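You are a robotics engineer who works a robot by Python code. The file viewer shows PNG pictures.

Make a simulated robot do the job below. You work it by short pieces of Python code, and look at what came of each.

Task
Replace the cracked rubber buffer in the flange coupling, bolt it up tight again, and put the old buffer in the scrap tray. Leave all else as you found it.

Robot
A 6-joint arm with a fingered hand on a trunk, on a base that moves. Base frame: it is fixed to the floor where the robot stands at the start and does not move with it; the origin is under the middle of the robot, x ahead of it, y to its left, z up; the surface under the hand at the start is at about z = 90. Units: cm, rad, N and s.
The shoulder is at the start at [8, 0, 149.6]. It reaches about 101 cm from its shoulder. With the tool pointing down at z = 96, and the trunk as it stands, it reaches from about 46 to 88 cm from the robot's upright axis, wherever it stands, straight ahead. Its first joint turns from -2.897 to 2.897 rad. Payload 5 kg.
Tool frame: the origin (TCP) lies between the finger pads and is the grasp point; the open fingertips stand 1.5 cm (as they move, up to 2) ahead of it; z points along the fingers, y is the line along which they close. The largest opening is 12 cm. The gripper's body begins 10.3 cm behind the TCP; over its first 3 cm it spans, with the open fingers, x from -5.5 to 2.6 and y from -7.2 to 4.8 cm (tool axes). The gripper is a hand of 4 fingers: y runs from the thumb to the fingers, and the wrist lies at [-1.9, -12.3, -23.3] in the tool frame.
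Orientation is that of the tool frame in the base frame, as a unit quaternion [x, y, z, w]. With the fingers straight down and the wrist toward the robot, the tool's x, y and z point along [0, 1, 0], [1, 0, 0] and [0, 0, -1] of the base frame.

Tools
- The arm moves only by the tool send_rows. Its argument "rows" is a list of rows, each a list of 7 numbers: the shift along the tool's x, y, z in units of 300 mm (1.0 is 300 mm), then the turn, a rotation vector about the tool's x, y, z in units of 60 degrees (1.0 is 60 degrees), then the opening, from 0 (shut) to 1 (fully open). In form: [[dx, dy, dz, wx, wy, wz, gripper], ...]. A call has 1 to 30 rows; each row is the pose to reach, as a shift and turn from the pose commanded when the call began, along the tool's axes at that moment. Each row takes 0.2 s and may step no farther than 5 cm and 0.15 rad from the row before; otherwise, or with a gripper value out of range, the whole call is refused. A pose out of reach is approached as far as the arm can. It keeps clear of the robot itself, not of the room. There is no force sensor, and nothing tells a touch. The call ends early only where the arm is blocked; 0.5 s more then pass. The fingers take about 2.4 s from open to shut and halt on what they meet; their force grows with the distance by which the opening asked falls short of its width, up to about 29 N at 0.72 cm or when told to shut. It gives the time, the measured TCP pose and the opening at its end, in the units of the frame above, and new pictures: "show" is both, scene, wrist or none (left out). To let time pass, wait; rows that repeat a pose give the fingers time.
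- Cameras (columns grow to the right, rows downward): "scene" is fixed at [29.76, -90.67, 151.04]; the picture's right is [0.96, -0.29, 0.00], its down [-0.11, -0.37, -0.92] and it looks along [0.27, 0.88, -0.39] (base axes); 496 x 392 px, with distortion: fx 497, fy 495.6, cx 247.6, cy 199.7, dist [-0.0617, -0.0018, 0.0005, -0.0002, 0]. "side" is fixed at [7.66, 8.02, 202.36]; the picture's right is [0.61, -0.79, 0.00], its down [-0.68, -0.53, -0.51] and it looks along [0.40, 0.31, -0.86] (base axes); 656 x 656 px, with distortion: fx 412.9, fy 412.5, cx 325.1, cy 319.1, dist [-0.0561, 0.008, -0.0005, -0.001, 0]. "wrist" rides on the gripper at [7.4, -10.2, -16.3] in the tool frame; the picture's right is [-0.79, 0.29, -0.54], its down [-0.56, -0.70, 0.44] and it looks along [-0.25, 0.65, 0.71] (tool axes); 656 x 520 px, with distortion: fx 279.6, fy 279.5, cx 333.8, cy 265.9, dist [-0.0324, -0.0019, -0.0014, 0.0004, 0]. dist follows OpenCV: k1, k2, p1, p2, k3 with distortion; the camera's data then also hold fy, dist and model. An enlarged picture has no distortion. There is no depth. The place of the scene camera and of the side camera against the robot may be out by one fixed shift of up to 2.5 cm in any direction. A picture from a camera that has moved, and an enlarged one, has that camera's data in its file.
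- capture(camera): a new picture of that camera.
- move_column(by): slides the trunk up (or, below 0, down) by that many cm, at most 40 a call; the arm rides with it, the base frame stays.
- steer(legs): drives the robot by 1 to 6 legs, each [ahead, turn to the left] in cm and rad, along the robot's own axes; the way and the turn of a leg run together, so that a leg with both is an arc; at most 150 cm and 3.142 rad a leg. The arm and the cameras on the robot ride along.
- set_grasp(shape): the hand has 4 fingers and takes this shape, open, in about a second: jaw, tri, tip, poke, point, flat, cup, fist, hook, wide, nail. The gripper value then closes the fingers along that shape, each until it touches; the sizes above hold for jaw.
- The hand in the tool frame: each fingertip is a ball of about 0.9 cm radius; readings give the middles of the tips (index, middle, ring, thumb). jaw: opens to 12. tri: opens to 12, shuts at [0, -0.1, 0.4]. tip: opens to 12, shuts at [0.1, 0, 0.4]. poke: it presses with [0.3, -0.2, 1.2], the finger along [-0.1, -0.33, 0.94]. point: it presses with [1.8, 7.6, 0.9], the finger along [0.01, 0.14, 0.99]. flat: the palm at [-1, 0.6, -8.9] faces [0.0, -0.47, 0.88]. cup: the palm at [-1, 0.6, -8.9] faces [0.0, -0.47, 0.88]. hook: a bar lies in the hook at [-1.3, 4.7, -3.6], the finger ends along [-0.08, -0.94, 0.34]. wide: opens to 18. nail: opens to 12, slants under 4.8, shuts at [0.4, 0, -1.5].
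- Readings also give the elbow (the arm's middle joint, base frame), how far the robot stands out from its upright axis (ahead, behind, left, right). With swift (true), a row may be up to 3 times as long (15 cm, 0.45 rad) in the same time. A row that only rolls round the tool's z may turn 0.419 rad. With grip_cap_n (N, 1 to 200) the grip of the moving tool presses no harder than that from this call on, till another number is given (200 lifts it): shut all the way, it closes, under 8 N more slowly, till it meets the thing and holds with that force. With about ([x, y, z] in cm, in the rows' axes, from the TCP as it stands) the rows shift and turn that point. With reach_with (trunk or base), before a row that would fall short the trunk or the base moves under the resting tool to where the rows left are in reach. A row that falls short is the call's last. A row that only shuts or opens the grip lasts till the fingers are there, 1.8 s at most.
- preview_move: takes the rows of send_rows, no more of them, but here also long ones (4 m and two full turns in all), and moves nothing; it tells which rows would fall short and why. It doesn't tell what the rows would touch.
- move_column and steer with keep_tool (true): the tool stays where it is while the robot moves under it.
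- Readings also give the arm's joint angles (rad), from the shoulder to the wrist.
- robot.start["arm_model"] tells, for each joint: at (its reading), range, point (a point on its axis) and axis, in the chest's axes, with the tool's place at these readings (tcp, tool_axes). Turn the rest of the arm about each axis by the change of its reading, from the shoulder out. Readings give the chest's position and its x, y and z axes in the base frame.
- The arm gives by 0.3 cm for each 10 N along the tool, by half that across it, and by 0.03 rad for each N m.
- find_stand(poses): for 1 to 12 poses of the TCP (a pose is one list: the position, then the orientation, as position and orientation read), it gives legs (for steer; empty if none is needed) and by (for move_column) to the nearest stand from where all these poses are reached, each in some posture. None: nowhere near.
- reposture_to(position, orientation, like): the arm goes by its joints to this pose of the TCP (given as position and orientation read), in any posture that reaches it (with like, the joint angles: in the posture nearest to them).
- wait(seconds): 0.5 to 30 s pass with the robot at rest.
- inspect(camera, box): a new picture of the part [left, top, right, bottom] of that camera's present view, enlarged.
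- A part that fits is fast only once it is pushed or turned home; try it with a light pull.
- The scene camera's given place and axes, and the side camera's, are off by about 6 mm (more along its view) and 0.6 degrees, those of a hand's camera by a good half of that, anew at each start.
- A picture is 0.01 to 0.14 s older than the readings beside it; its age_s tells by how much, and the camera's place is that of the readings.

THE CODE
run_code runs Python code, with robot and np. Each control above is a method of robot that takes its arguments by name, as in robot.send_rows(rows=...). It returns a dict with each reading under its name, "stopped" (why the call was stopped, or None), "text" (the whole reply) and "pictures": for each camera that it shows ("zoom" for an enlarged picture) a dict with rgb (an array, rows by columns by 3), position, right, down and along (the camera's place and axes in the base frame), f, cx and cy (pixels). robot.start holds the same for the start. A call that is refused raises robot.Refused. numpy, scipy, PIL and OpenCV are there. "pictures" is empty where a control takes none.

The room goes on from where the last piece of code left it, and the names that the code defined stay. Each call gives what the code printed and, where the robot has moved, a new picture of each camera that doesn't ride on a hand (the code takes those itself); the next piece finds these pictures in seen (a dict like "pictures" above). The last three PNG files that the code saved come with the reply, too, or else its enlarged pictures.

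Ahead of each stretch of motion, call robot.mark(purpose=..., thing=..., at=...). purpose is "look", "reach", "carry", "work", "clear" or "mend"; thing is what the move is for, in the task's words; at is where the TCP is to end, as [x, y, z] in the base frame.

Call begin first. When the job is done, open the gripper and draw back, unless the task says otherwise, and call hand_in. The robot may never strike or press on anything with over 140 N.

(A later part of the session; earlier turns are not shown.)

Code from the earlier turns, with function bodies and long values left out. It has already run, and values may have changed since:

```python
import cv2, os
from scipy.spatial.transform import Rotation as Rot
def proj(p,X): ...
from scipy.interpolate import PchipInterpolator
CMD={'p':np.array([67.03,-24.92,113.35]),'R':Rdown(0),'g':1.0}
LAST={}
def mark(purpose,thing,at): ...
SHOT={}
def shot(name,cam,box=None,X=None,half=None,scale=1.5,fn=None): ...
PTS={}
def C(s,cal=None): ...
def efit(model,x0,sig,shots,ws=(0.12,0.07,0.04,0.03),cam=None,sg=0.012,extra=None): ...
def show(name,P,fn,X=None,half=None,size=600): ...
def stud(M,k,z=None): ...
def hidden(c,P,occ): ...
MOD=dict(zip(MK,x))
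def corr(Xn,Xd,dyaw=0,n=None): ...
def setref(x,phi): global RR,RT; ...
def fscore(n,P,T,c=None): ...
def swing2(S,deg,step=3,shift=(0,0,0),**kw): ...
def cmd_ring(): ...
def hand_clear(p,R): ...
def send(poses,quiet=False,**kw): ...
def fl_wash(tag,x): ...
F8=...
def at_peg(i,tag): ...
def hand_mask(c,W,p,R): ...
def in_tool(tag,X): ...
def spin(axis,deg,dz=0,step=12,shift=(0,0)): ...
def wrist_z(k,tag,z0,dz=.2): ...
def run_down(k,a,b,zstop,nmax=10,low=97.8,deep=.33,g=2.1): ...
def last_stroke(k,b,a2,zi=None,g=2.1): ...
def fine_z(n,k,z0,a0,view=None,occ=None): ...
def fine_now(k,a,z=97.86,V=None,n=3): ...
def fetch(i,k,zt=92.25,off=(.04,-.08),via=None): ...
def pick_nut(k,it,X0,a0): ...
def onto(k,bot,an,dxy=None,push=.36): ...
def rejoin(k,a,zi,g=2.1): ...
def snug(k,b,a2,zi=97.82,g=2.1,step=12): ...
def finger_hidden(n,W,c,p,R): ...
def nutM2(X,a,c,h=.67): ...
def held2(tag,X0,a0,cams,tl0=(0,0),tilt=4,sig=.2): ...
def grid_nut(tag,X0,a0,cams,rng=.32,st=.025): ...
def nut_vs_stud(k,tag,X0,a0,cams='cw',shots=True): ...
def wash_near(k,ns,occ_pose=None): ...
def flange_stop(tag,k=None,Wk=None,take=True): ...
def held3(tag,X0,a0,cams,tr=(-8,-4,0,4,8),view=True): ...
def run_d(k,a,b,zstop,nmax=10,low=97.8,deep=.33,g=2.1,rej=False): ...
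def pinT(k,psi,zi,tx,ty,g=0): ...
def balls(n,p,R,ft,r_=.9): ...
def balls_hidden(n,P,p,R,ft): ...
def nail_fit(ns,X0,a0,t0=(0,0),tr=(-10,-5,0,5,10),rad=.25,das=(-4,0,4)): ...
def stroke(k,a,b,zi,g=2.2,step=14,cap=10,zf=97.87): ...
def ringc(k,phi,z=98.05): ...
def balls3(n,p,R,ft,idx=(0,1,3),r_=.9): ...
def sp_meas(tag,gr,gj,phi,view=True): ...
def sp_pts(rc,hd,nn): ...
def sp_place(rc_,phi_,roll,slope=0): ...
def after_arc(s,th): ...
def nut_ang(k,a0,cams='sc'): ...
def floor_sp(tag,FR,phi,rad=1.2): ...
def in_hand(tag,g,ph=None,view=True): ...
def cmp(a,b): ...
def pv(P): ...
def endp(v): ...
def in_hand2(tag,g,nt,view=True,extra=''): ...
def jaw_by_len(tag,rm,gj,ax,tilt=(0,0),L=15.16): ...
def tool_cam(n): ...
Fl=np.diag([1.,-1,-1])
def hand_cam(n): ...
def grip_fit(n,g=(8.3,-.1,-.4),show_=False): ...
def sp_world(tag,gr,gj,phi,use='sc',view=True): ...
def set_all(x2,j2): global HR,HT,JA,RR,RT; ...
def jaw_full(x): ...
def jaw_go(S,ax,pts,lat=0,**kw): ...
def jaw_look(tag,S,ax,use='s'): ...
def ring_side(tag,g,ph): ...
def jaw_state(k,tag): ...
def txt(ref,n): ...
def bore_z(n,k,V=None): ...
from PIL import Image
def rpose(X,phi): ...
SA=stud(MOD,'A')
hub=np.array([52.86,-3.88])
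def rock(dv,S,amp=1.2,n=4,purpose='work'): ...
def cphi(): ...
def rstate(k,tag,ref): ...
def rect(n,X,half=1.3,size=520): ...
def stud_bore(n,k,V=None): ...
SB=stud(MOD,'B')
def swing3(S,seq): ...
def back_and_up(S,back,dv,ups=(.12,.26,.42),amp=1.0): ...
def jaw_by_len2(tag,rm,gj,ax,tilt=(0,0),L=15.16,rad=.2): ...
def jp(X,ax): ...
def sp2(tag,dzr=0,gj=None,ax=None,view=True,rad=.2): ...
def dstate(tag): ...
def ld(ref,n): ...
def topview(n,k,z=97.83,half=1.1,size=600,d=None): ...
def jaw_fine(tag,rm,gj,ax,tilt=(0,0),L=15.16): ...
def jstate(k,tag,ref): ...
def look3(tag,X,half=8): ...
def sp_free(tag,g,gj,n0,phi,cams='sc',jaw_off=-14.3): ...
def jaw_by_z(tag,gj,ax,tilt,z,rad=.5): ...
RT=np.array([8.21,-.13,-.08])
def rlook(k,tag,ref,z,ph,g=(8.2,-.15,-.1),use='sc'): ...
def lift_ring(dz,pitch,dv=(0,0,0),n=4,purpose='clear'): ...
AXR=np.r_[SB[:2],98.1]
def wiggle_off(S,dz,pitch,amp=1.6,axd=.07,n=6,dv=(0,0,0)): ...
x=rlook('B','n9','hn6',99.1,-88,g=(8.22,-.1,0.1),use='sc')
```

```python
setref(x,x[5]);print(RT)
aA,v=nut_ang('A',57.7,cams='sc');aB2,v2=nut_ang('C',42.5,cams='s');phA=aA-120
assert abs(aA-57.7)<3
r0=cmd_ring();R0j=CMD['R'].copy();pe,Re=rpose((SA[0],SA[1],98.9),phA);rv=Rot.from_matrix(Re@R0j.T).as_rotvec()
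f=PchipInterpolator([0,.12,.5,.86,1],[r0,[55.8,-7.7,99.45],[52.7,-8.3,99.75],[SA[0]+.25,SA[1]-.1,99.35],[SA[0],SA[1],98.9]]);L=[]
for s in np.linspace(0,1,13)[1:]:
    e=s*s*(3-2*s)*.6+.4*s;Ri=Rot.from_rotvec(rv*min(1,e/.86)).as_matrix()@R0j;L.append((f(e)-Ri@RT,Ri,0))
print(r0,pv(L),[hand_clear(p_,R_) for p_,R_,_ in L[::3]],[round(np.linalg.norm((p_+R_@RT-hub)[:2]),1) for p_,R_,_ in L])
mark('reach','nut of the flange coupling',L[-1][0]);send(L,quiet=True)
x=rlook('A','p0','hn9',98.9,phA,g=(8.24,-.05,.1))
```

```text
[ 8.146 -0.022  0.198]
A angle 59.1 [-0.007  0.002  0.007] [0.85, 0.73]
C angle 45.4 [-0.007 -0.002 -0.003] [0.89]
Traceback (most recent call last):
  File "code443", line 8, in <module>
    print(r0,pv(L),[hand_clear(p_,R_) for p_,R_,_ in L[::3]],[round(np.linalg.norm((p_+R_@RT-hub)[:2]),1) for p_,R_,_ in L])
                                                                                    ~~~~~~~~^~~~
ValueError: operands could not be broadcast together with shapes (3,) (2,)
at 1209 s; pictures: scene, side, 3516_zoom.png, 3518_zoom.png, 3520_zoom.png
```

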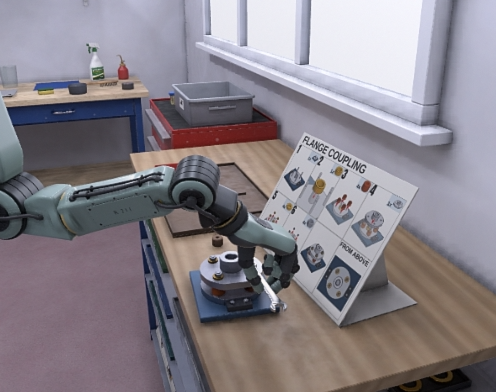

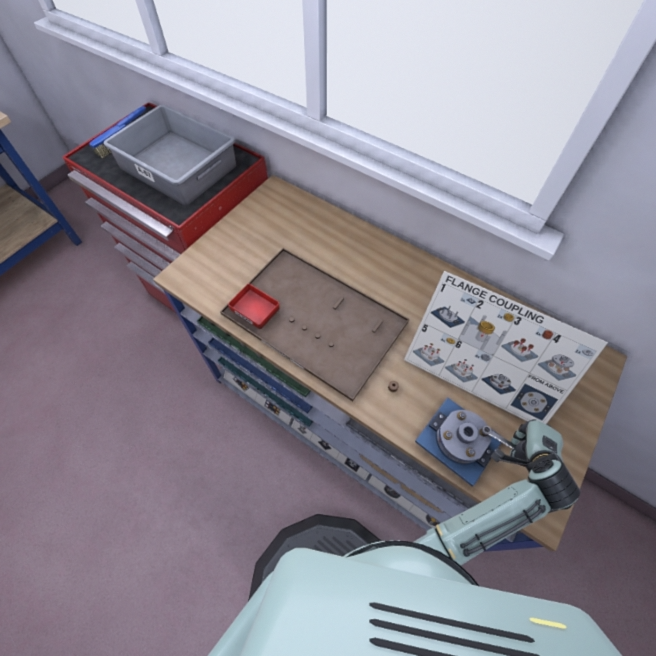

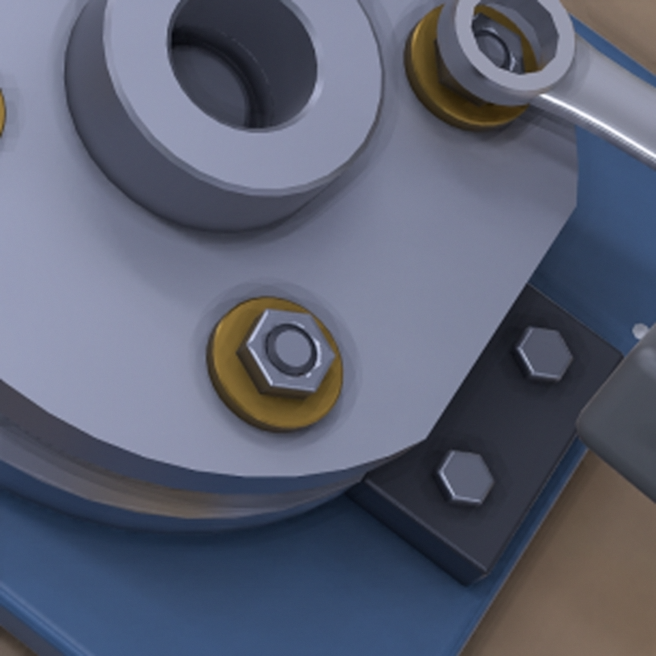

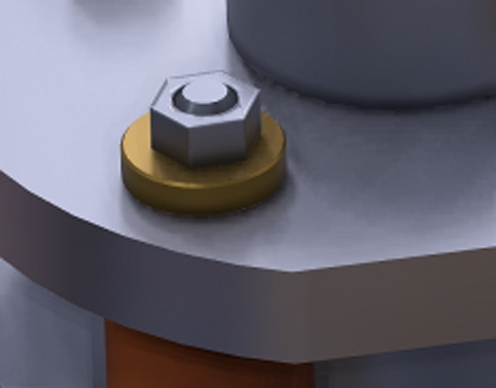

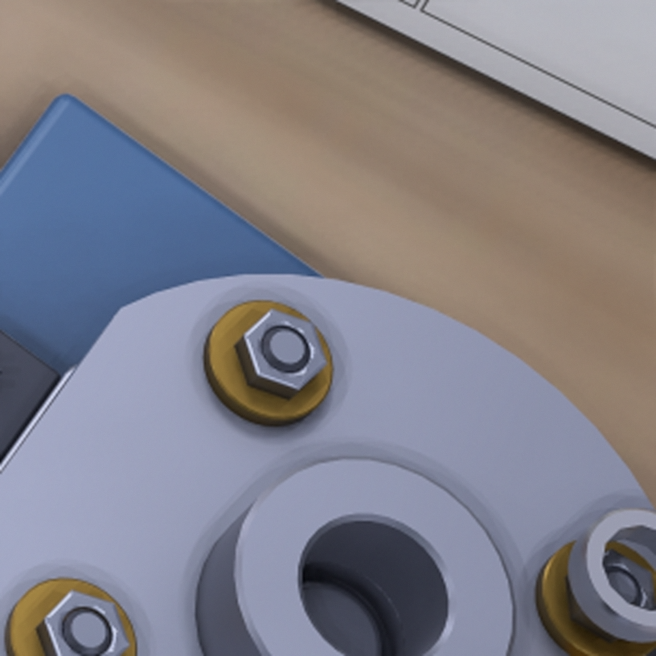

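```python
def nut_in(n,k,a0):
    S=stud(MOD,k);X0=np.r_[S[:2],97.83];c=C(n);q=proj(c,X0)[0]/SHOT[n]['scale'];H,W=SHOT[n]['rgb'].shape[:2]
    if not(40<q[0]<W-40 and 40<q[1]<H-40): return None
    def model(x,n,c):
        P,T=nutM2(np.r_[x[:3]],a0,c);m=np.linalg.norm(P[:,:2]-x[:2],axis=1)>.55;P,T=P[m],T[m];m=~hidden(c,P*0+(P0[n] if n in P0 else P),[(F8[:3],2.45,96.7,99.27)]);P0.setdefault(n,P)
        Rz=Rot.from_euler('z',x[3],degrees=True).as_matrix();return ((P-x[:3])@Rz.T+x[:3])[m],(T@Rz.T)[m]
    best=None
    for da in(-5,0,5):
        P0={};x,sd=efit(model,np.r_[X0,da],[.01,.01,.01,8],[n],ws=(.06,.04,.03));s=fscore(n,*model(x,n,c))
        if best is None or s>best[1]: best=(a0+x[3],s)
    return round(best[0],1),best[1]
names=[n for n in SHOT if SHOT[n].get('cam')=='side' and SHOT[n]['r']['time_s']>1020]
names.sort(key=lambda n:SHOT[n]['r']['time_s']);last=-9
for n in names:
    t=SHOT[n]['r']['time_s']
    if t-last<3: continue
    o=[nut_in(n,k,a) for k,a in(('A',58),('C',43.5),('D',46.3))]
    if any(v and v[1]>.6 for v in o): last=t;print(n,t,[v if v and v[1]>.6 else None for v in o])
```

```text
sq6 1083.7 [None, (np.float64(48.7), 0.82), None]
saD 1095.3 [None, None, (np.float64(59.2), 0.86)]
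nowsD 1107.5 [None, None, (np.float64(59.1), 0.85)]
sk1 1169.5 [(np.float64(59.0), 0.68), None, None]
saA 1208.5 [(np.float64(59.8), 0.85), None, None]
at 1209 s; pictures: none, as the robot has not moved
```

```python
names=[n for n in SHOT if SHOT[n].get('cam')=='side' and SHOT[n]['r']['time_s']>1080]
names.sort(key=lambda n:SHOT[n]['r']['time_s'])
for n in names:
    t=SHOT[n]['r']['time_s'];o=[]
    for k,a in(('A',58),('C',43.5),('D',46.3)):
        try: v=nut_in(n,k,a)
        except Exception as e: v=None
        if v and v[1]>.5: o.append('%s %.1f (%.2f)'%(k,*v))
    if o: print(n,t,round(SHOT[n]['f']),o)
print([(n,SHOT[n]['r']['time_s'],round(SHOT[n]['f'])) for n in names][::4])
```

```text
sq6 1083.7 5913 ['C 48.7 (0.82)']
saD 1095.3 5913 ['C 57.9 (0.54)', 'D 59.2 (0.86)']
nowsD 1107.5 5913 ['C 55.4 (0.52)', 'D 59.1 (0.85)']
sk1 1169.5 5913 ['A 59.0 (0.68)']
k0s 1169.5 2494 ['A 58.7 (0.90)']
saA 1208.5 5913 ['A 59.8 (0.85)']
saC 1208.5 5913 ['C 46.7 (0.89)']
[('sq4', 1080.8, 5913), ('sq7v', 1084.9, 5913), ('st3', 1088.7, 5913), ('st7', 1091.8, 5913), ('su0v', 1093.7, 5913), ('sa0', 1099.7, 5913), ('sa5', 1101.9, 5913), ('sa9', 1106.4, 5913), ('sb0', 1115.1, 5913), ('sb4', 1121.6, 5913), ('sd1', 1129.0, 5913), ('sd5', 1134.9, 5913), ('sd9', 1142.4, 5913), ('sd14', 1149.1, 5913), ('se4', 1155.1, 5913), ('se9', 1162.4, 5913), ('sf3', 1169.5, 5913), ('k6s', 1175.8, 3700), ('sk10', 1179.7, 5913), ('sm2', 1190.9, 5913), ('sm6', 1198.9, 5913), ('sn3', 1201.7, 5913), ('sr2', 1205.1, 5913), ('sn9', 1208.5, 5913)]
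at 1209 s; pictures: none, as the robot has not moved
```

```python
shot('saD2','side',X=np.r_[stud(MOD,'D')[:2],97.6],half=3,fn='t');shot('caC2','scene',X=np.r_[hub[:2],97.6],half=5,fn='t');os.remove('t.png')
def inview(n,k):
    q=proj(C(n),np.r_[stud(MOD,k)[:2],97.8])[0]/SHOT[n]['scale'];H,W=SHOT[n]['rgb'].shape[:2];return 50<q[0]<W-50 and 50<q[1]<H-50
alln=sorted([n for n in SHOT if SHOT[n].get('cam') in('side','scene') and SHOT[n]['r']['time_s']>1107],key=lambda n:SHOT[n]['r']['time_s'])
for k in 'ACD':
    for cam in('side','scene'): print(k,cam,[(n,round(SHOT[n]['r']['time_s'])) for n in alln if SHOT[n]['cam']==cam and inview(n,k)])
```

```text
A side [('sa10', 1108), ('sa11', 1108), ('k0s', 1170), ('fd', 1199), ('saA', 1208)]
A scene [('nowcD', 1108), ('cjd4', 1133), ('cvd5', 1135), ('cvd6', 1137), ('cvd7', 1138), ('cvd11', 1146), ('cvd12', 1147), ('nowc', 1147), ('cvd13', 1148), ('cvd14', 1149), ('cve4', 1155), ('cve5', 1157), ('cve6', 1159), ('cve7', 1161), ('fs', 1199), ('caA', 1208), ('caC2', 1208)]
C side [('nowsD', 1108), ('se0v', 1152), ('fd', 1199), ('saC', 1208), ('saD2', 1208)]
C scene [('nowc', 1147), ('ce0v', 1152), ('cje1', 1152), ('cje2', 1154), ('cve4', 1155), ('cve5', 1157), ('cve6', 1159), ('caC', 1161), ('cve7', 1161), ('cje9', 1162), ('fs', 1199)]
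D side [('nowsD', 1108), ('fd', 1199), ('saD2', 1208)]
D scene [('nowcD', 1108), ('cjd0', 1129), ('cjd1', 1129), ('cjd2', 1130), ('cjd3', 1131), ('cjd4', 1133), ('cvd5', 1135), ('cvd6', 1137), ('cvd7', 1138), ('cjd8', 1141), ('cjd9', 1142), ('cvd11', 1146), ('cvd12', 1147), ('nowc', 1147), ('cvd13', 1148), ('cn', 1149), ('caD', 1149), ('cvd14', 1149), ('fs', 1199)]
at 1209 s; pictures: 3524_zoom.png, 3526_zoom.png
```

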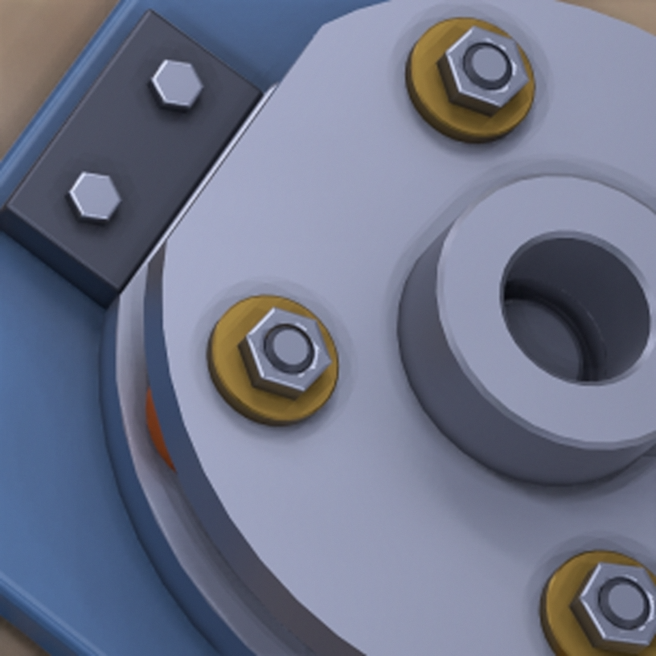

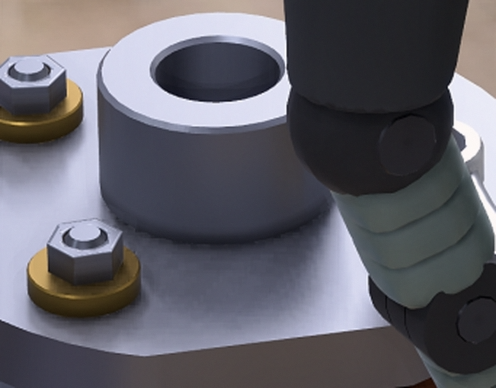

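```python
shot('caD3','scene',X=np.r_[stud(MOD,'D')[:2],97.6],half=3,fn='t');os.remove('t.png')
def crop(n,k): return show(n,np.array([[0,0,0.]]),None,X=np.r_[stud(MOD,k)[:2],97.55],half=1.1,size=380)
rows=[np.concatenate([crop(n,'A') for n in('nowcD','cvd5','cvd14','cve7','caA')],1),np.concatenate([crop('caD','D'),crop('cvd14','D'),crop('caD3','D'),crop('k0s','A'),crop('saA','A')],1)]
Image.fromarray(np.concatenate(rows,0)).save('ov.png')
for n in('nowcD','cvd5','cvd14','cve7','caA'): print(n,nut_in(n,'A',58))
for n in('caD','caD3','saD2'): print(n,nut_in(n,'D',46.3))
```

```text
nowcD (np.float64(58.3), 0.04)
cvd5 (np.float64(57.7), 0.85)
cvd14 (np.float64(57.5), 0.82)
cve7 (np.float64(58.3), 0.79)
caA (np.float64(59.4), 0.75)
caD (np.float64(45.9), 0.63)
caD3 (np.float64(48.6), 0.74)
saD2 (np.float64(49.1), 0.89)
at 1209 s; pictures: ov.png
```

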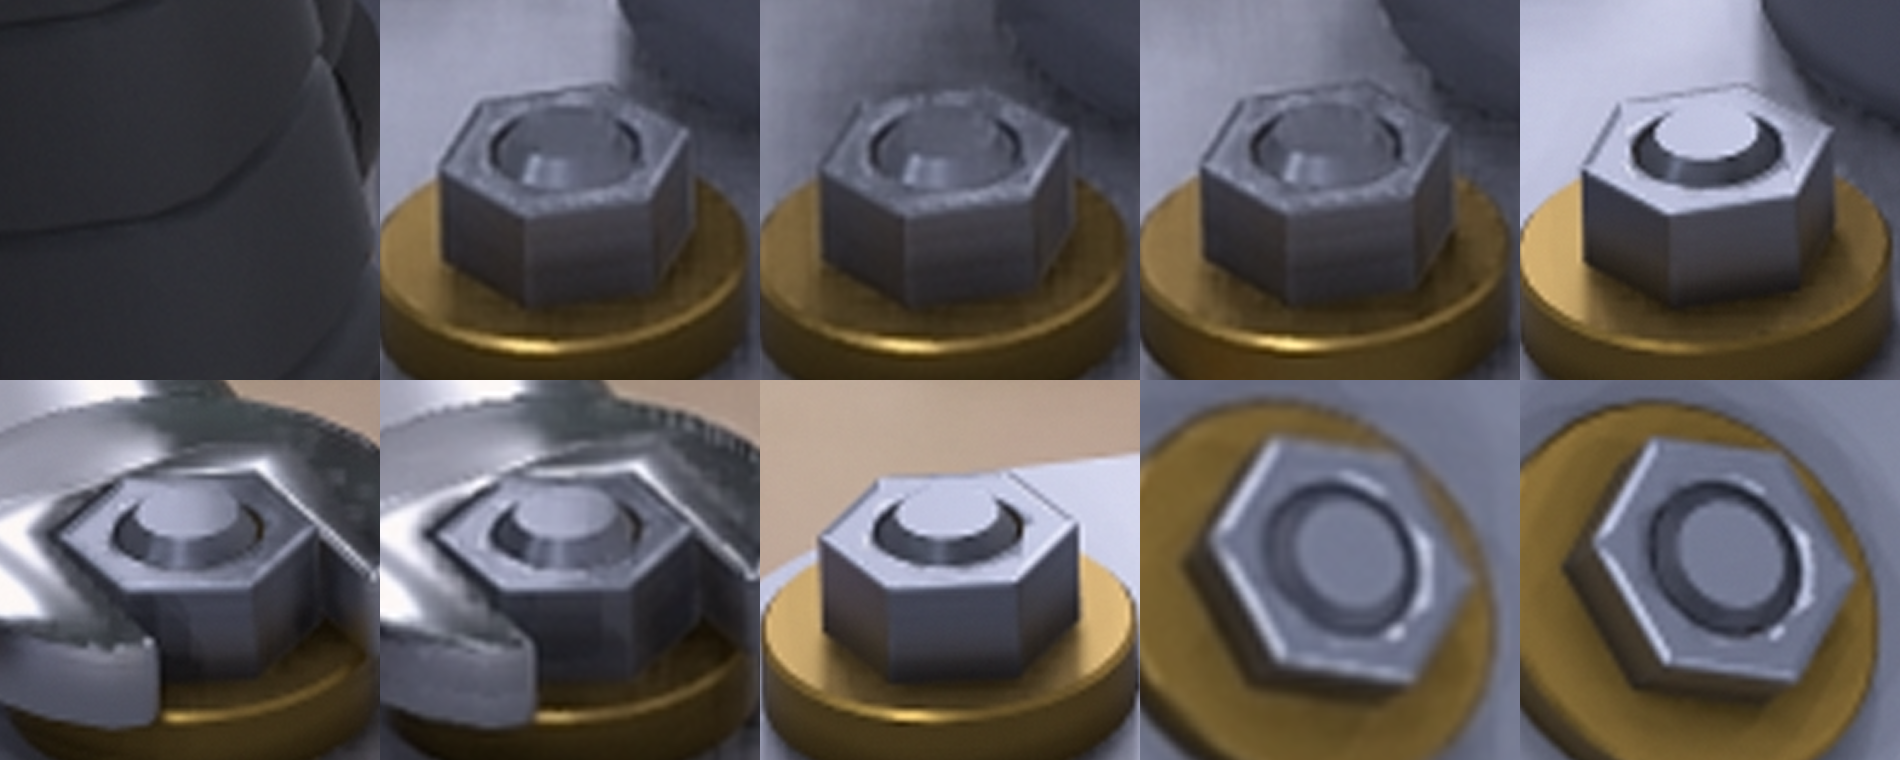

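```python
print(pv(L),[hand_clear(p_,R_) for p_,R_,_ in L[::3]],[round(np.linalg.norm((p_+R_@RT)[:2]-hub),1) for p_,R_,_ in L],phA)
mark('reach','nut of the flange coupling',L[-1][0]);send(L,quiet=True)
x=rlook('A','p0','hn9',98.9,phA,g=(8.24,-.05,.1))
```

```text
every row is in reach [np.float64(9.5), np.float64(9.74), np.float64(10.95), np.float64(11.55)] [np.float64(4.9), np.float64(4.8), np.float64(4.7), np.float64(4.5), np.float64(4.4), np.float64(4.4), np.float64(4.4), np.float64(4.4), np.float64(4.5), np.float64(4.6), np.float64(4.7), np.float64(4.7)] -60.88598382545193
hp0 ring [ 8.24 -0.04  0.08] pitch(ring down +) 2.1 roll(n to thumb +) -0.7 mid at x=0: 0.19 score 1.00
text -0.6(0.7) thumb -0.1(0.9) index -0.1(0.8) ring 0.2(0.8) 0.91 arm give [-0.1   0.01 -0.02]
ring [ 49.253  -6.941  98.964  -0.104  -0.044 -61.25 ] [0.96, 0.99]
off [-0.125  0.08   1.015] cmd phi -60.9
at 1211 s; pictures: scene, side, ov.png
```

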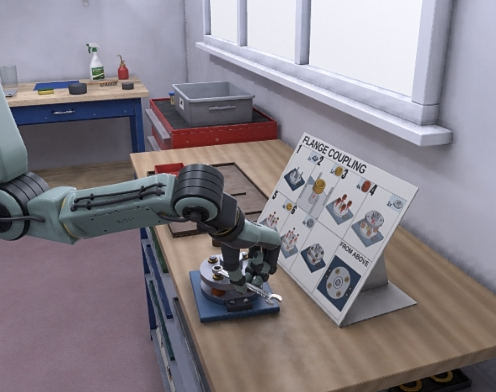

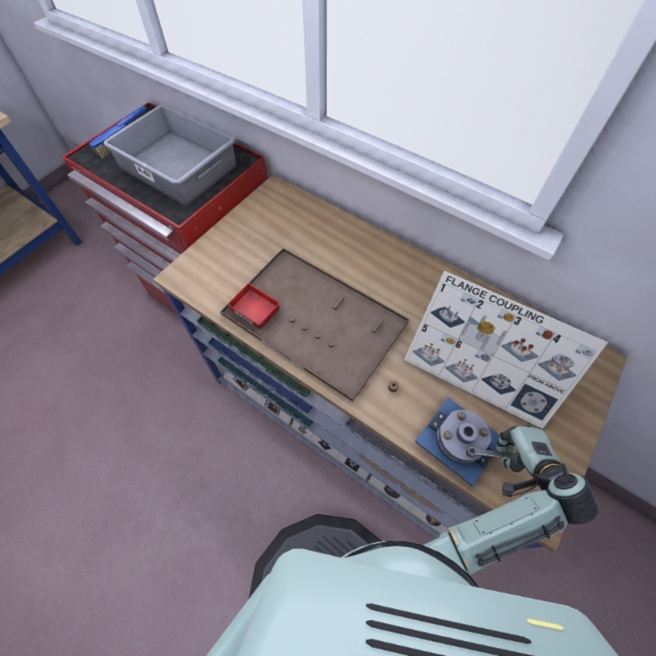

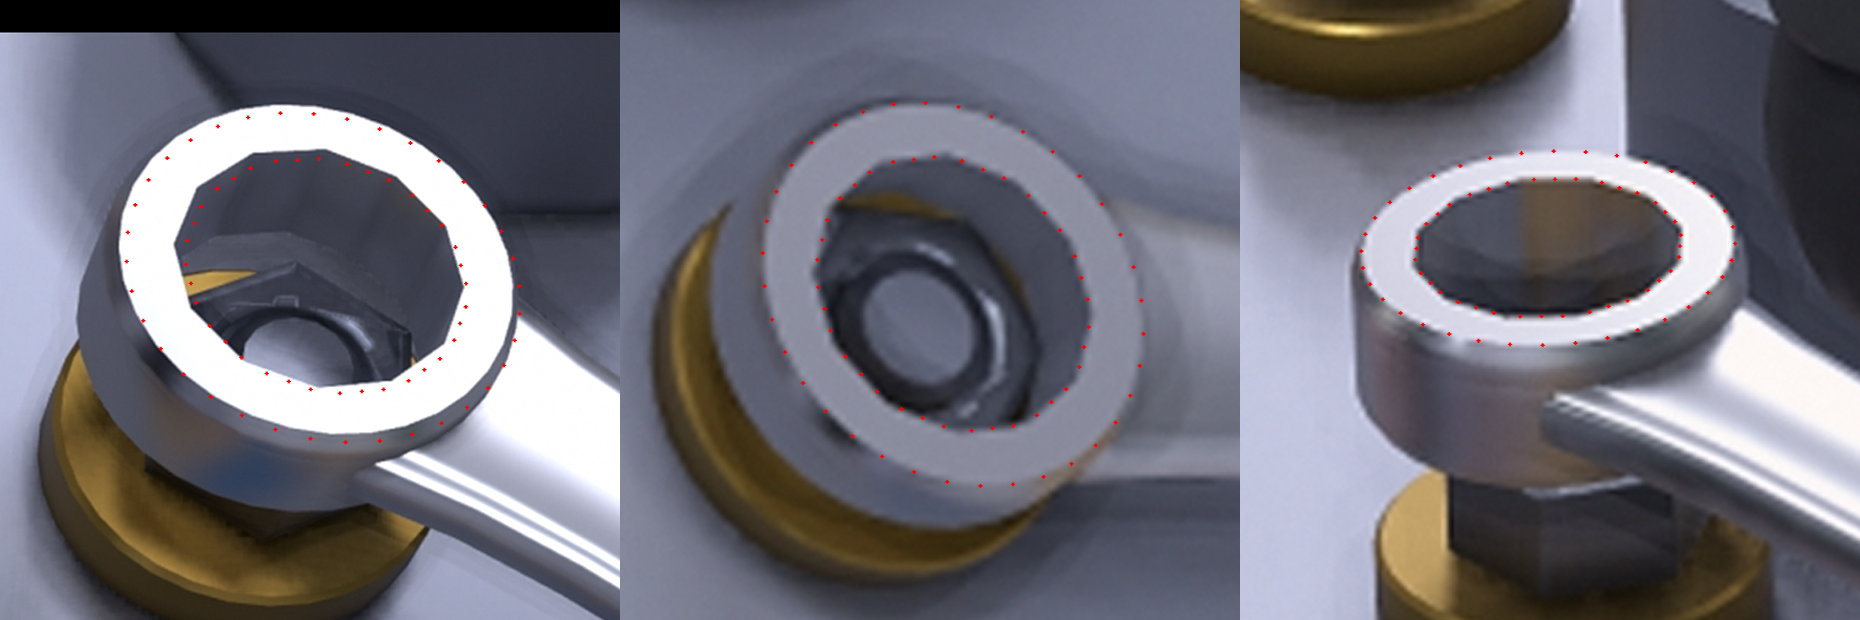

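```python
setref(x,x[5]);p,R=corr(x[:3],np.r_[SA[:2],98.56]+[.012,-.005,0],.8)
p0=CMD['p'].copy();rv=Rot.from_matrix(R@CMD['R'].T).as_rotvec();R0j=CMD['R'].copy()
L=[(p0+(p-p0)*[f,f,fz],Rot.from_rotvec(rv*f).as_matrix()@R0j,0) for f,fz in((.6,.1),(1,.35),(1,.7),(1,1))]
mark('work','nut of the flange coupling',p);send(L,quiet=True)
x=rlook('A','p1','hp0',98.6,-60.5,g=(8.24,-.05,.05))
```

```text
hp1 ring [ 8.24 -0.04  0.01] pitch(ring down +) 1.3 roll(n to thumb +) -0.6 mid at x=0: 0.24 score 0.98
text -1.0(1.0) thumb 0.1(1.0) index -0.1(0.9) ring -3.3(0.8) 0.91 arm give [-0.12  0.01  0.  ]
ring [ 49.412  -7.047  98.695   0.342  -0.625 -60.445] [0.97, 0.98]
off [ 0.034 -0.026  0.746] cmd phi -60.4
at 1212 s; pictures: scene, side, ov.png
```

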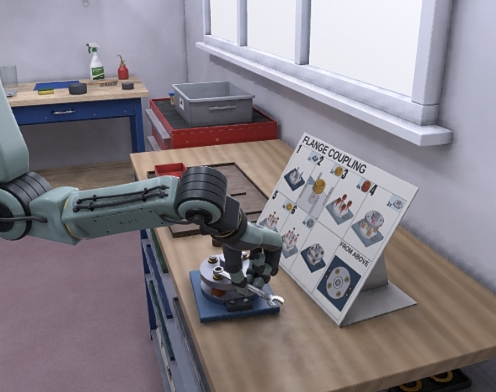

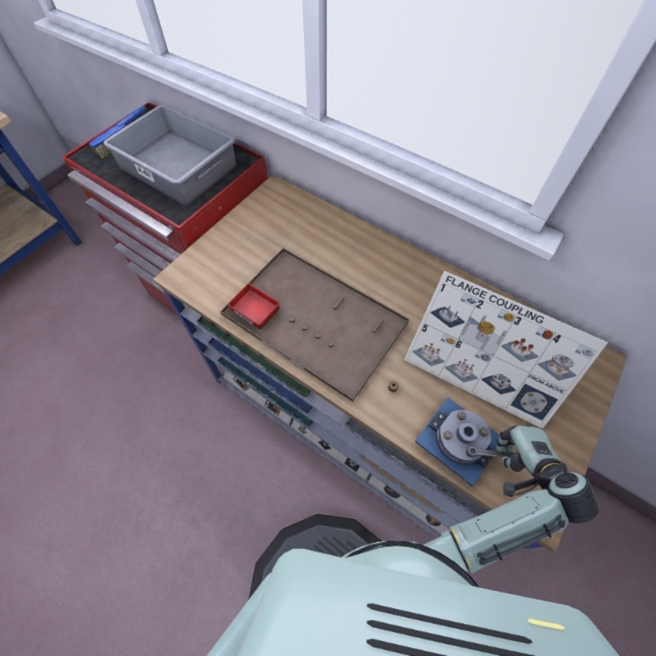

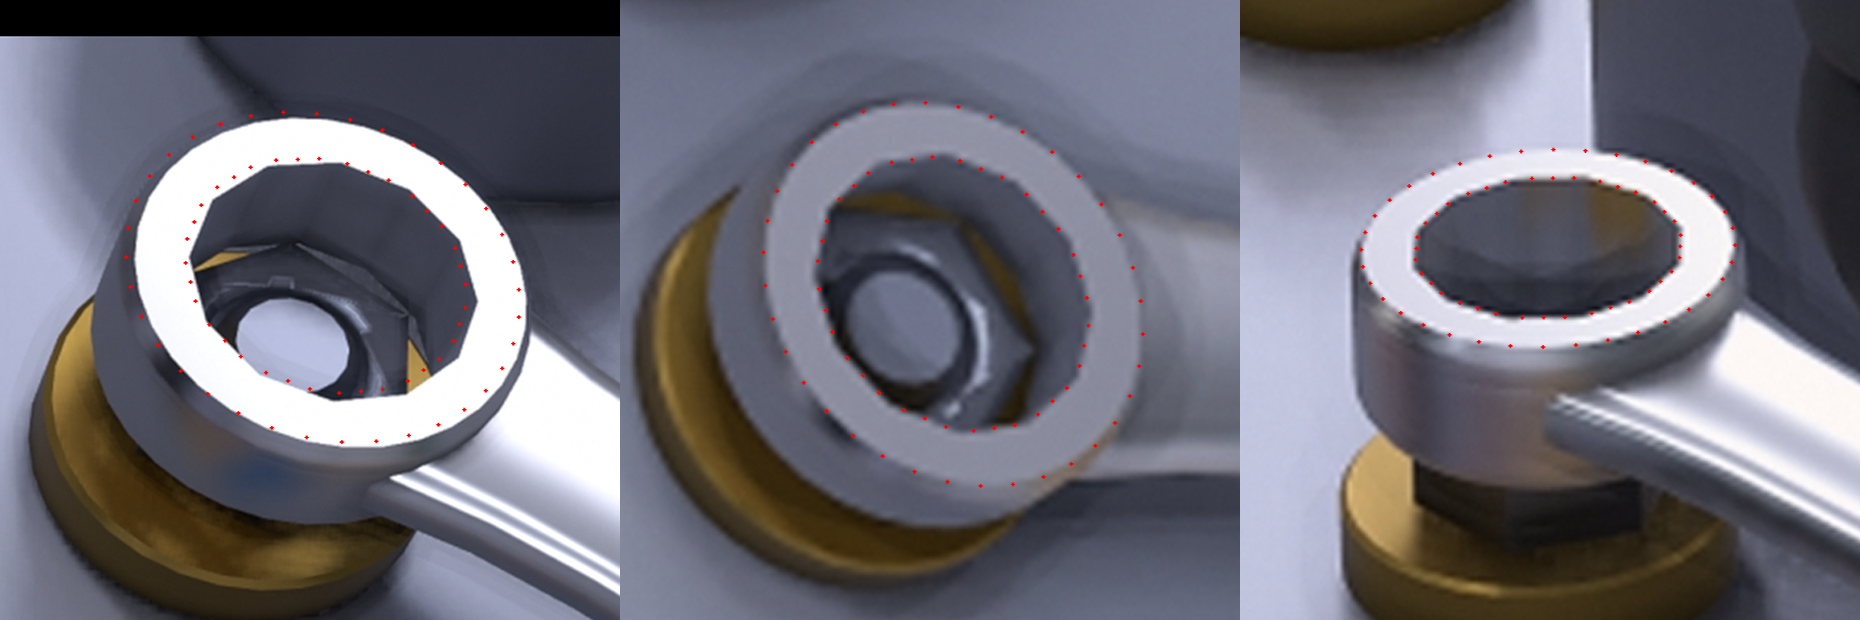

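```python
rock([-.032,.028,-.1],SA,amp=.8)
x=rlook('A','p2','hp0',98.5,-60.5,g=(8.24,-.05,.05))
```

```text
hp2 ring [ 8.24 -0.02  0.14] pitch(ring down +) 2.5 roll(n to thumb +) -0.8 mid at x=0: 0.20 score 1.00
text 0.4(0.9) thumb 0.0(1.0) index -0.0(0.8) ring 0.9(0.8) 0.91 arm give [-0.1  -0.03  0.  ]
ring [ 49.352  -7.003  98.463  -0.165   0.207 -59.968] [0.96, 0.98]
off [-0.025  0.017  0.515] cmd phi -60.4
at 1214 s; pictures: scene, side, ov.png
```

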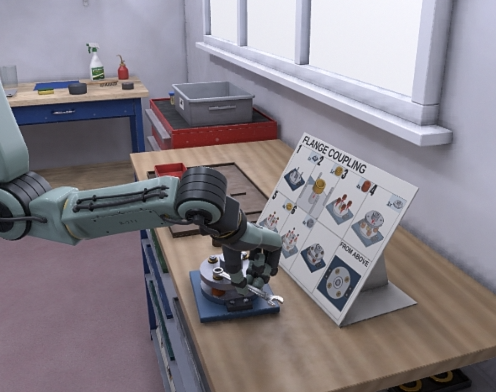

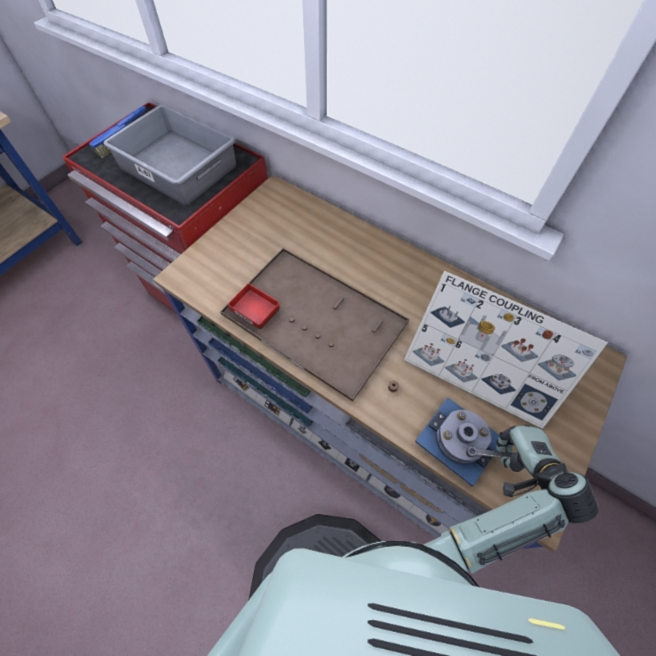

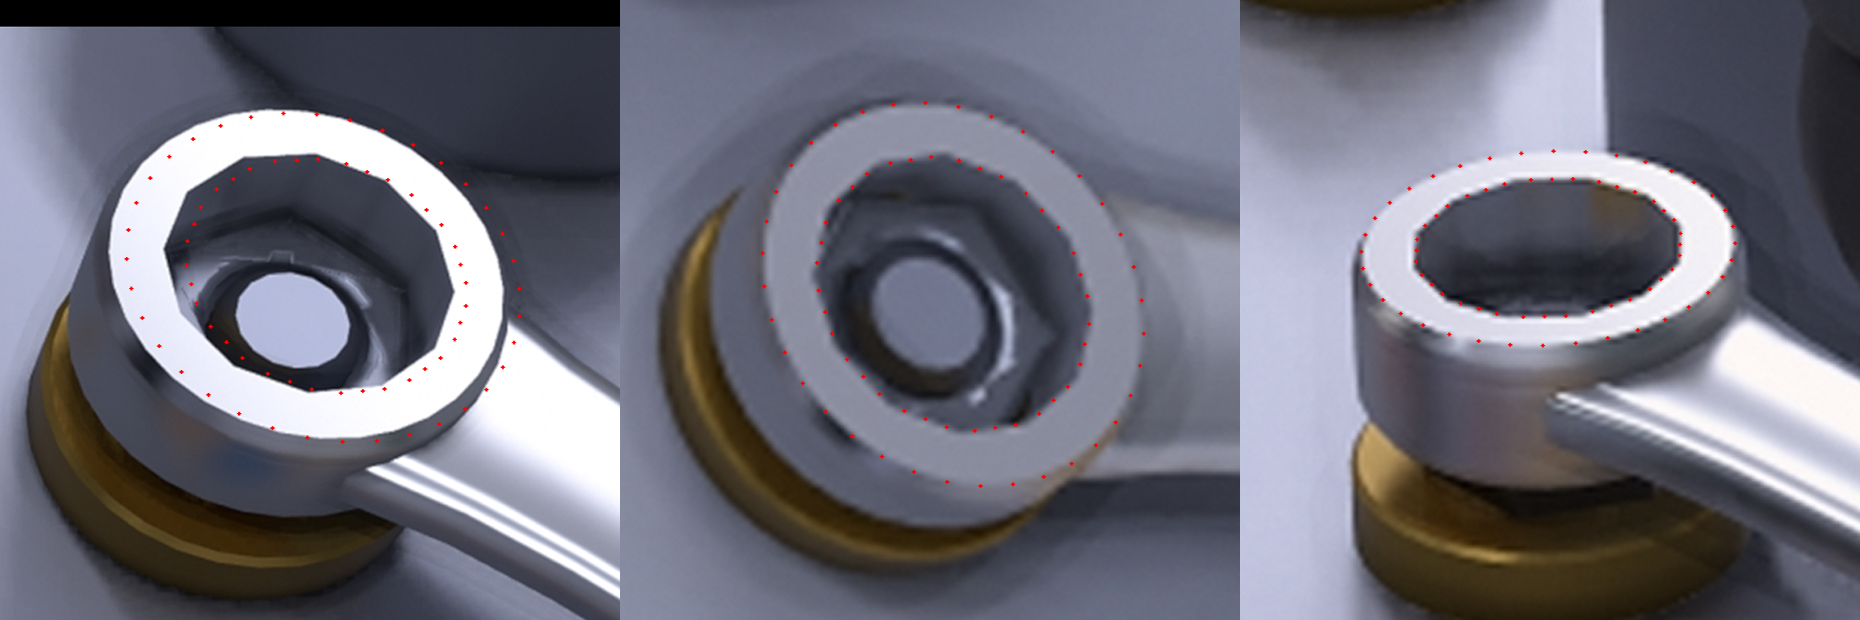

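```python
AXR=cmd_ring().copy()
swing3(AXR,[(-.6,-.1),(-1.8,-.2),(-3.4,-.27)]+[(-a,-.27) for a in np.arange(6,30.1,2.4)])
x=rlook('A','p3','hp2',98.2,-88,g=(8.24,-.2,.1),use='s')
print('height',stud_bore('rp3','A')[0],LAST['r']['fingertips'])
```

```text
hp3 ring [ 8.25 -0.11  0.03] pitch(ring down +) 1.7 roll(n to thumb +) -1.7 mid at x=0: 0.21 score 1.00
text -4.1(0.8) thumb 2.1(0.8) index -1.5(0.8) ring 1.5(0.7) 1.17 arm give [ 0.16  0.08 -0.07]
ring [ 49.429  -7.038  98.129   1.019  -0.201 -88.412] [0.99]
off [ 0.052 -0.018  0.18 ] cmd phi -90.4
height [ 0.006 -0.005 97.826  0.439  0.3  ] [[1.17, 1.58, 0.51], [-1.11, 1.47, 0.42], [-3.32, -0.57, -7.77], [0.02, -1.25, 0.33]]
at 1217 s; pictures: scene, side, ov.png
```

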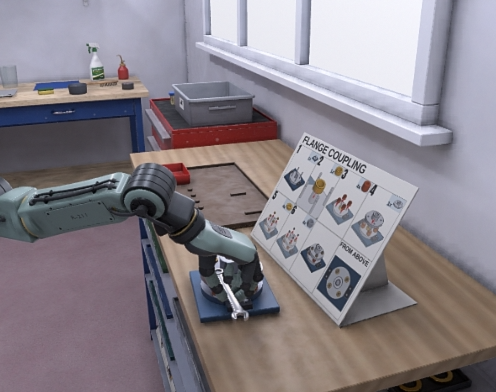

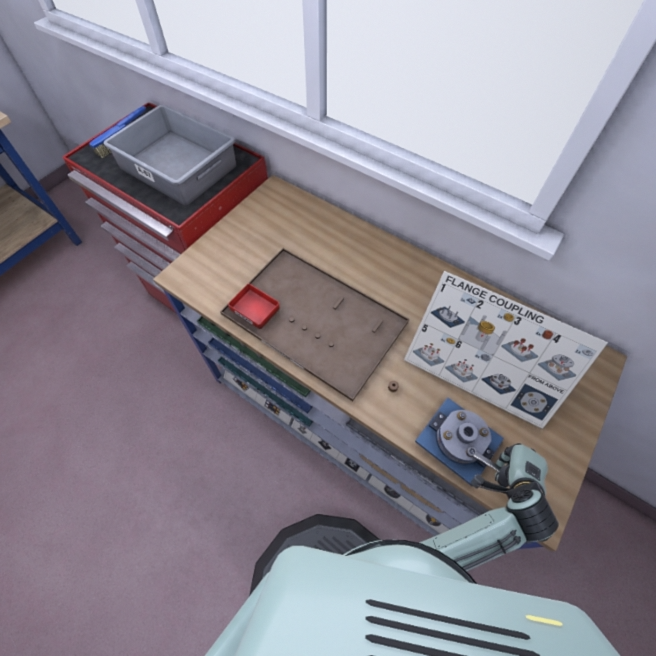

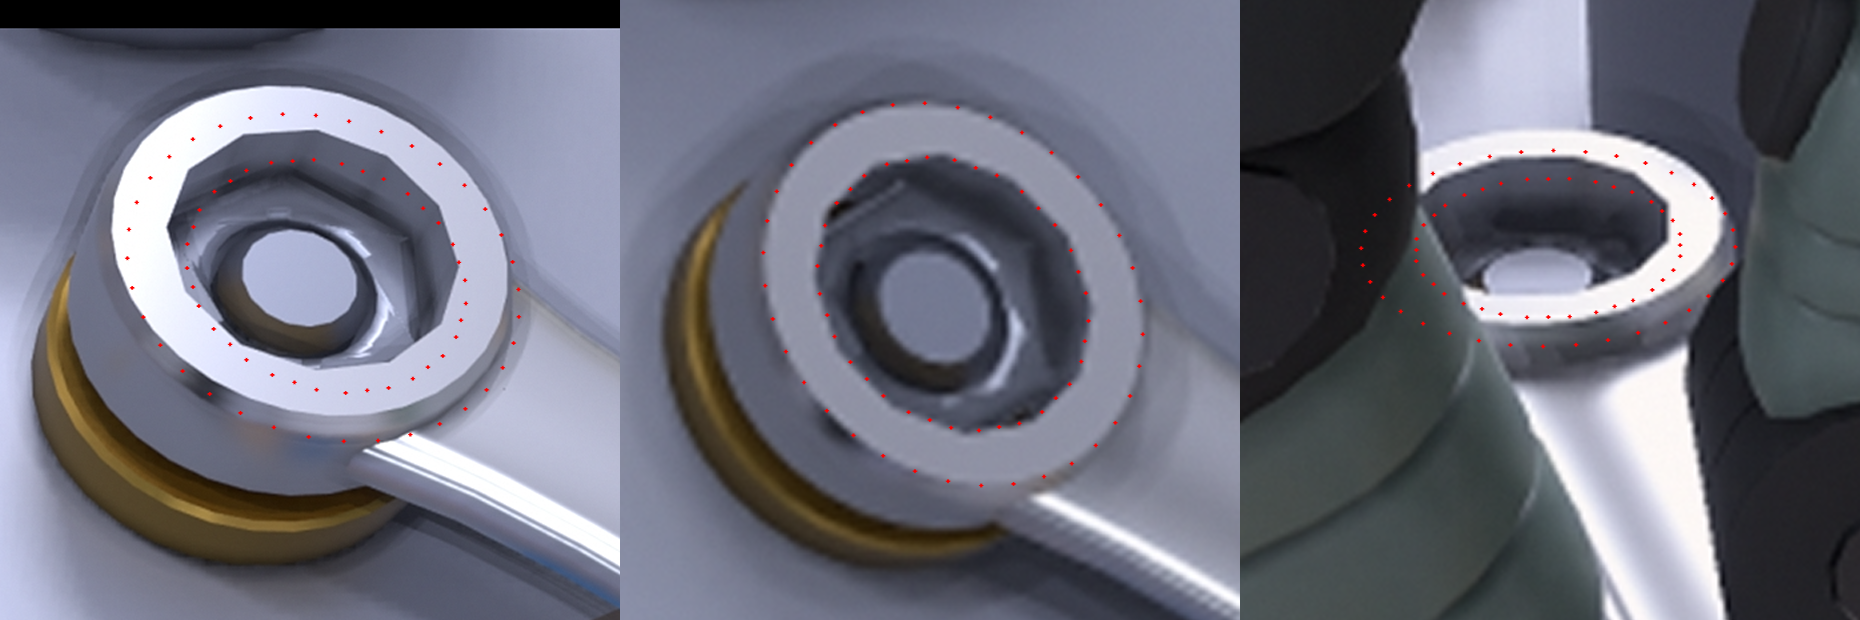

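```python
swing2(AXR,-13,step=1.8,quiet=True)
x=rlook('A','p4','hp2',98.25,-100.5,g=(8.24,-.25,.05),use='s')
print('height',stud_bore('rp4','A')[0],LAST['r']['fingertips'])
```

```text
hp4 ring [ 8.27 -0.21  0.07] pitch(ring down +) 2.0 roll(n to thumb +) -2.0 mid at x=0: 0.20 score 1.00
text -2.2(0.7) thumb 0.0(0.8) index -3.4(0.7) ring 9.9(0.7) 1.16 arm give [0.24 0.02 0.04]
ring [  49.416   -7.035   98.159    1.1     -0.228 -100.998] [0.99]
off [ 0.038 -0.014  0.211] cmd phi -103.4
height [ 0.001 -0.011 97.822  0.44   0.301] [[1.18, 1.31, 0.51], [-1.09, 1.63, 0.42], [-3.32, -0.57, -7.77], [0.02, -1.25, 0.33]]
at 1219 s; pictures: scene, side, ov.png
```

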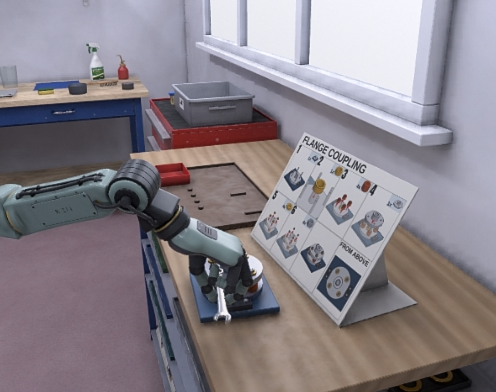

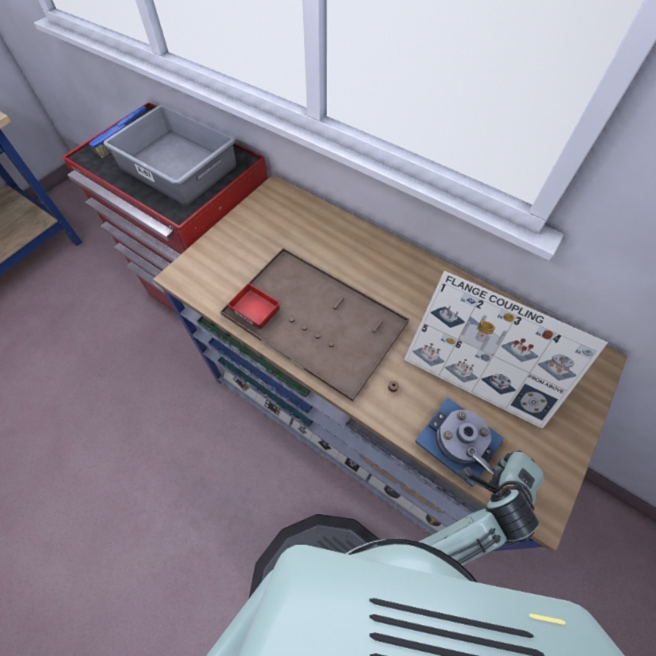

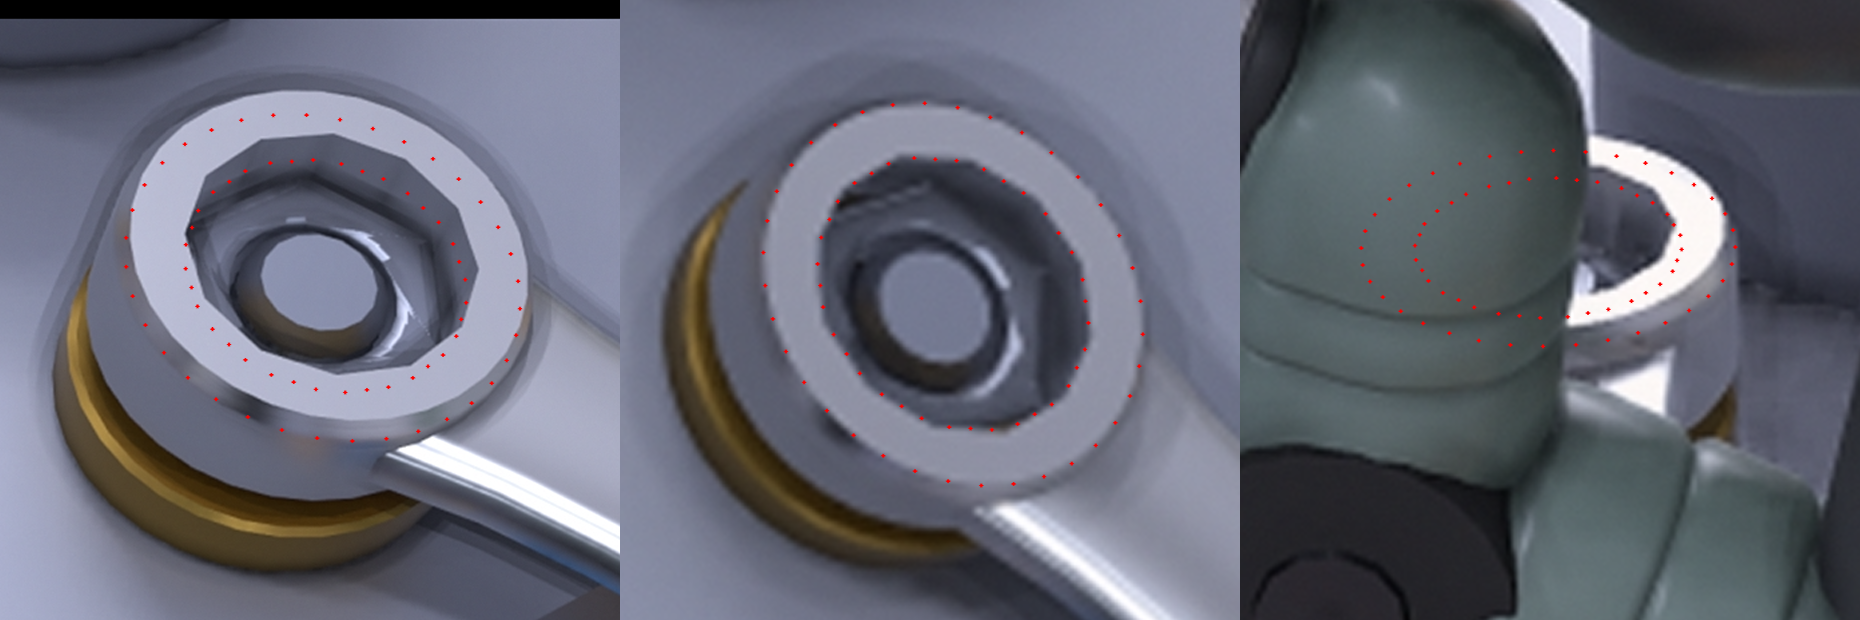

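```python
print({k:np.round(v,2).tolist() for k,v in PTS.items()})
print([ (n,SHOT[n].get('cam'),SHOT[n]['r']['time_s']) for n in list(SHOT)[:14]])
s=SHOT['sd_sp'];Image.fromarray(s['rgb']).resize((900,900),Image.BICUBIC).save('a.png')
shot('tray_now','side',X=[62,42,90.7],half=20,fn='b',scale=1.5)
shot('tray_nowc','scene',X=[62,42,90.7],half=16,fn='c',scale=2)
```

```text
{'A': [49.36, -7.01, 97.95], 'B': [56.03, -7.4, 97.92], 'C': [56.45, -0.77, 97.91], 'D': [49.78, -0.39, 97.93], 'hub': [52.91, -3.86, 99.27], 'cb1': [53.85, -11.3, 93.27], 'cb2': [51.03, -11.11, 93.29], 'clampc': [54.86, -12.49, 92.79], 'flat1': [49.93, -9.73, 96.73], 'flat2': [55.16, -10.03, 96.67], 'ring': [53.53, 35.71, 91.55], 'buf': [59.02, 28.73, 92.79], 'peg1': [55.3, 40.78, 91.39], 'peg2': [55.16, 45.79, 91.34], 'jawL': [69.39, 37.23, 91.11], 'jawR': [69.89, 35.83, 91.0], 'bar1a': [66.65, 32.71, 91.25], 'bar1b': [71.55, 32.86, 91.31], 'bar2a': [66.19, 47.32, 91.22], 'cb3': [54.7, 3.32, 93.38], 'cb4': [51.92, 3.49, 93.34], 'flat3': [55.86, 1.87, 96.73], 'bTL': [79.31, 22.49, 116.49], 'bTR': [84.48, -19.06, 116.58], 'bBL': [64.39, 20.54, 90.64], 'bBR': [69.5, -21.02, 90.62], 'peg3': [54.95, 50.76, 91.37], 'peg4': [54.86, 55.82, 91.26]}
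[('sd0', 'side', 1129.0), ('sc0', 'scene', 0.0), ('w0', 'wrist', 0.0), ('sd_sp', 'side', 0.0), ('sc_sp', 'scene', 0.0), ('sd_tr', 'side', 0.0), ('w1', 'wrist', 3.4), ('w1f', 'wrist', 3.4), ('sc1', 'side', 254.4), ('w1h', 'wrist', 3.4), ('w1t', 'wrist', 3.4), ('sd1', 'side', 1129.0), ('sc_b', 'scene', 3.4), ('sd_b', 'side', 3.4)]
at 1219 s; pictures: a.png, b.png, c.png
```

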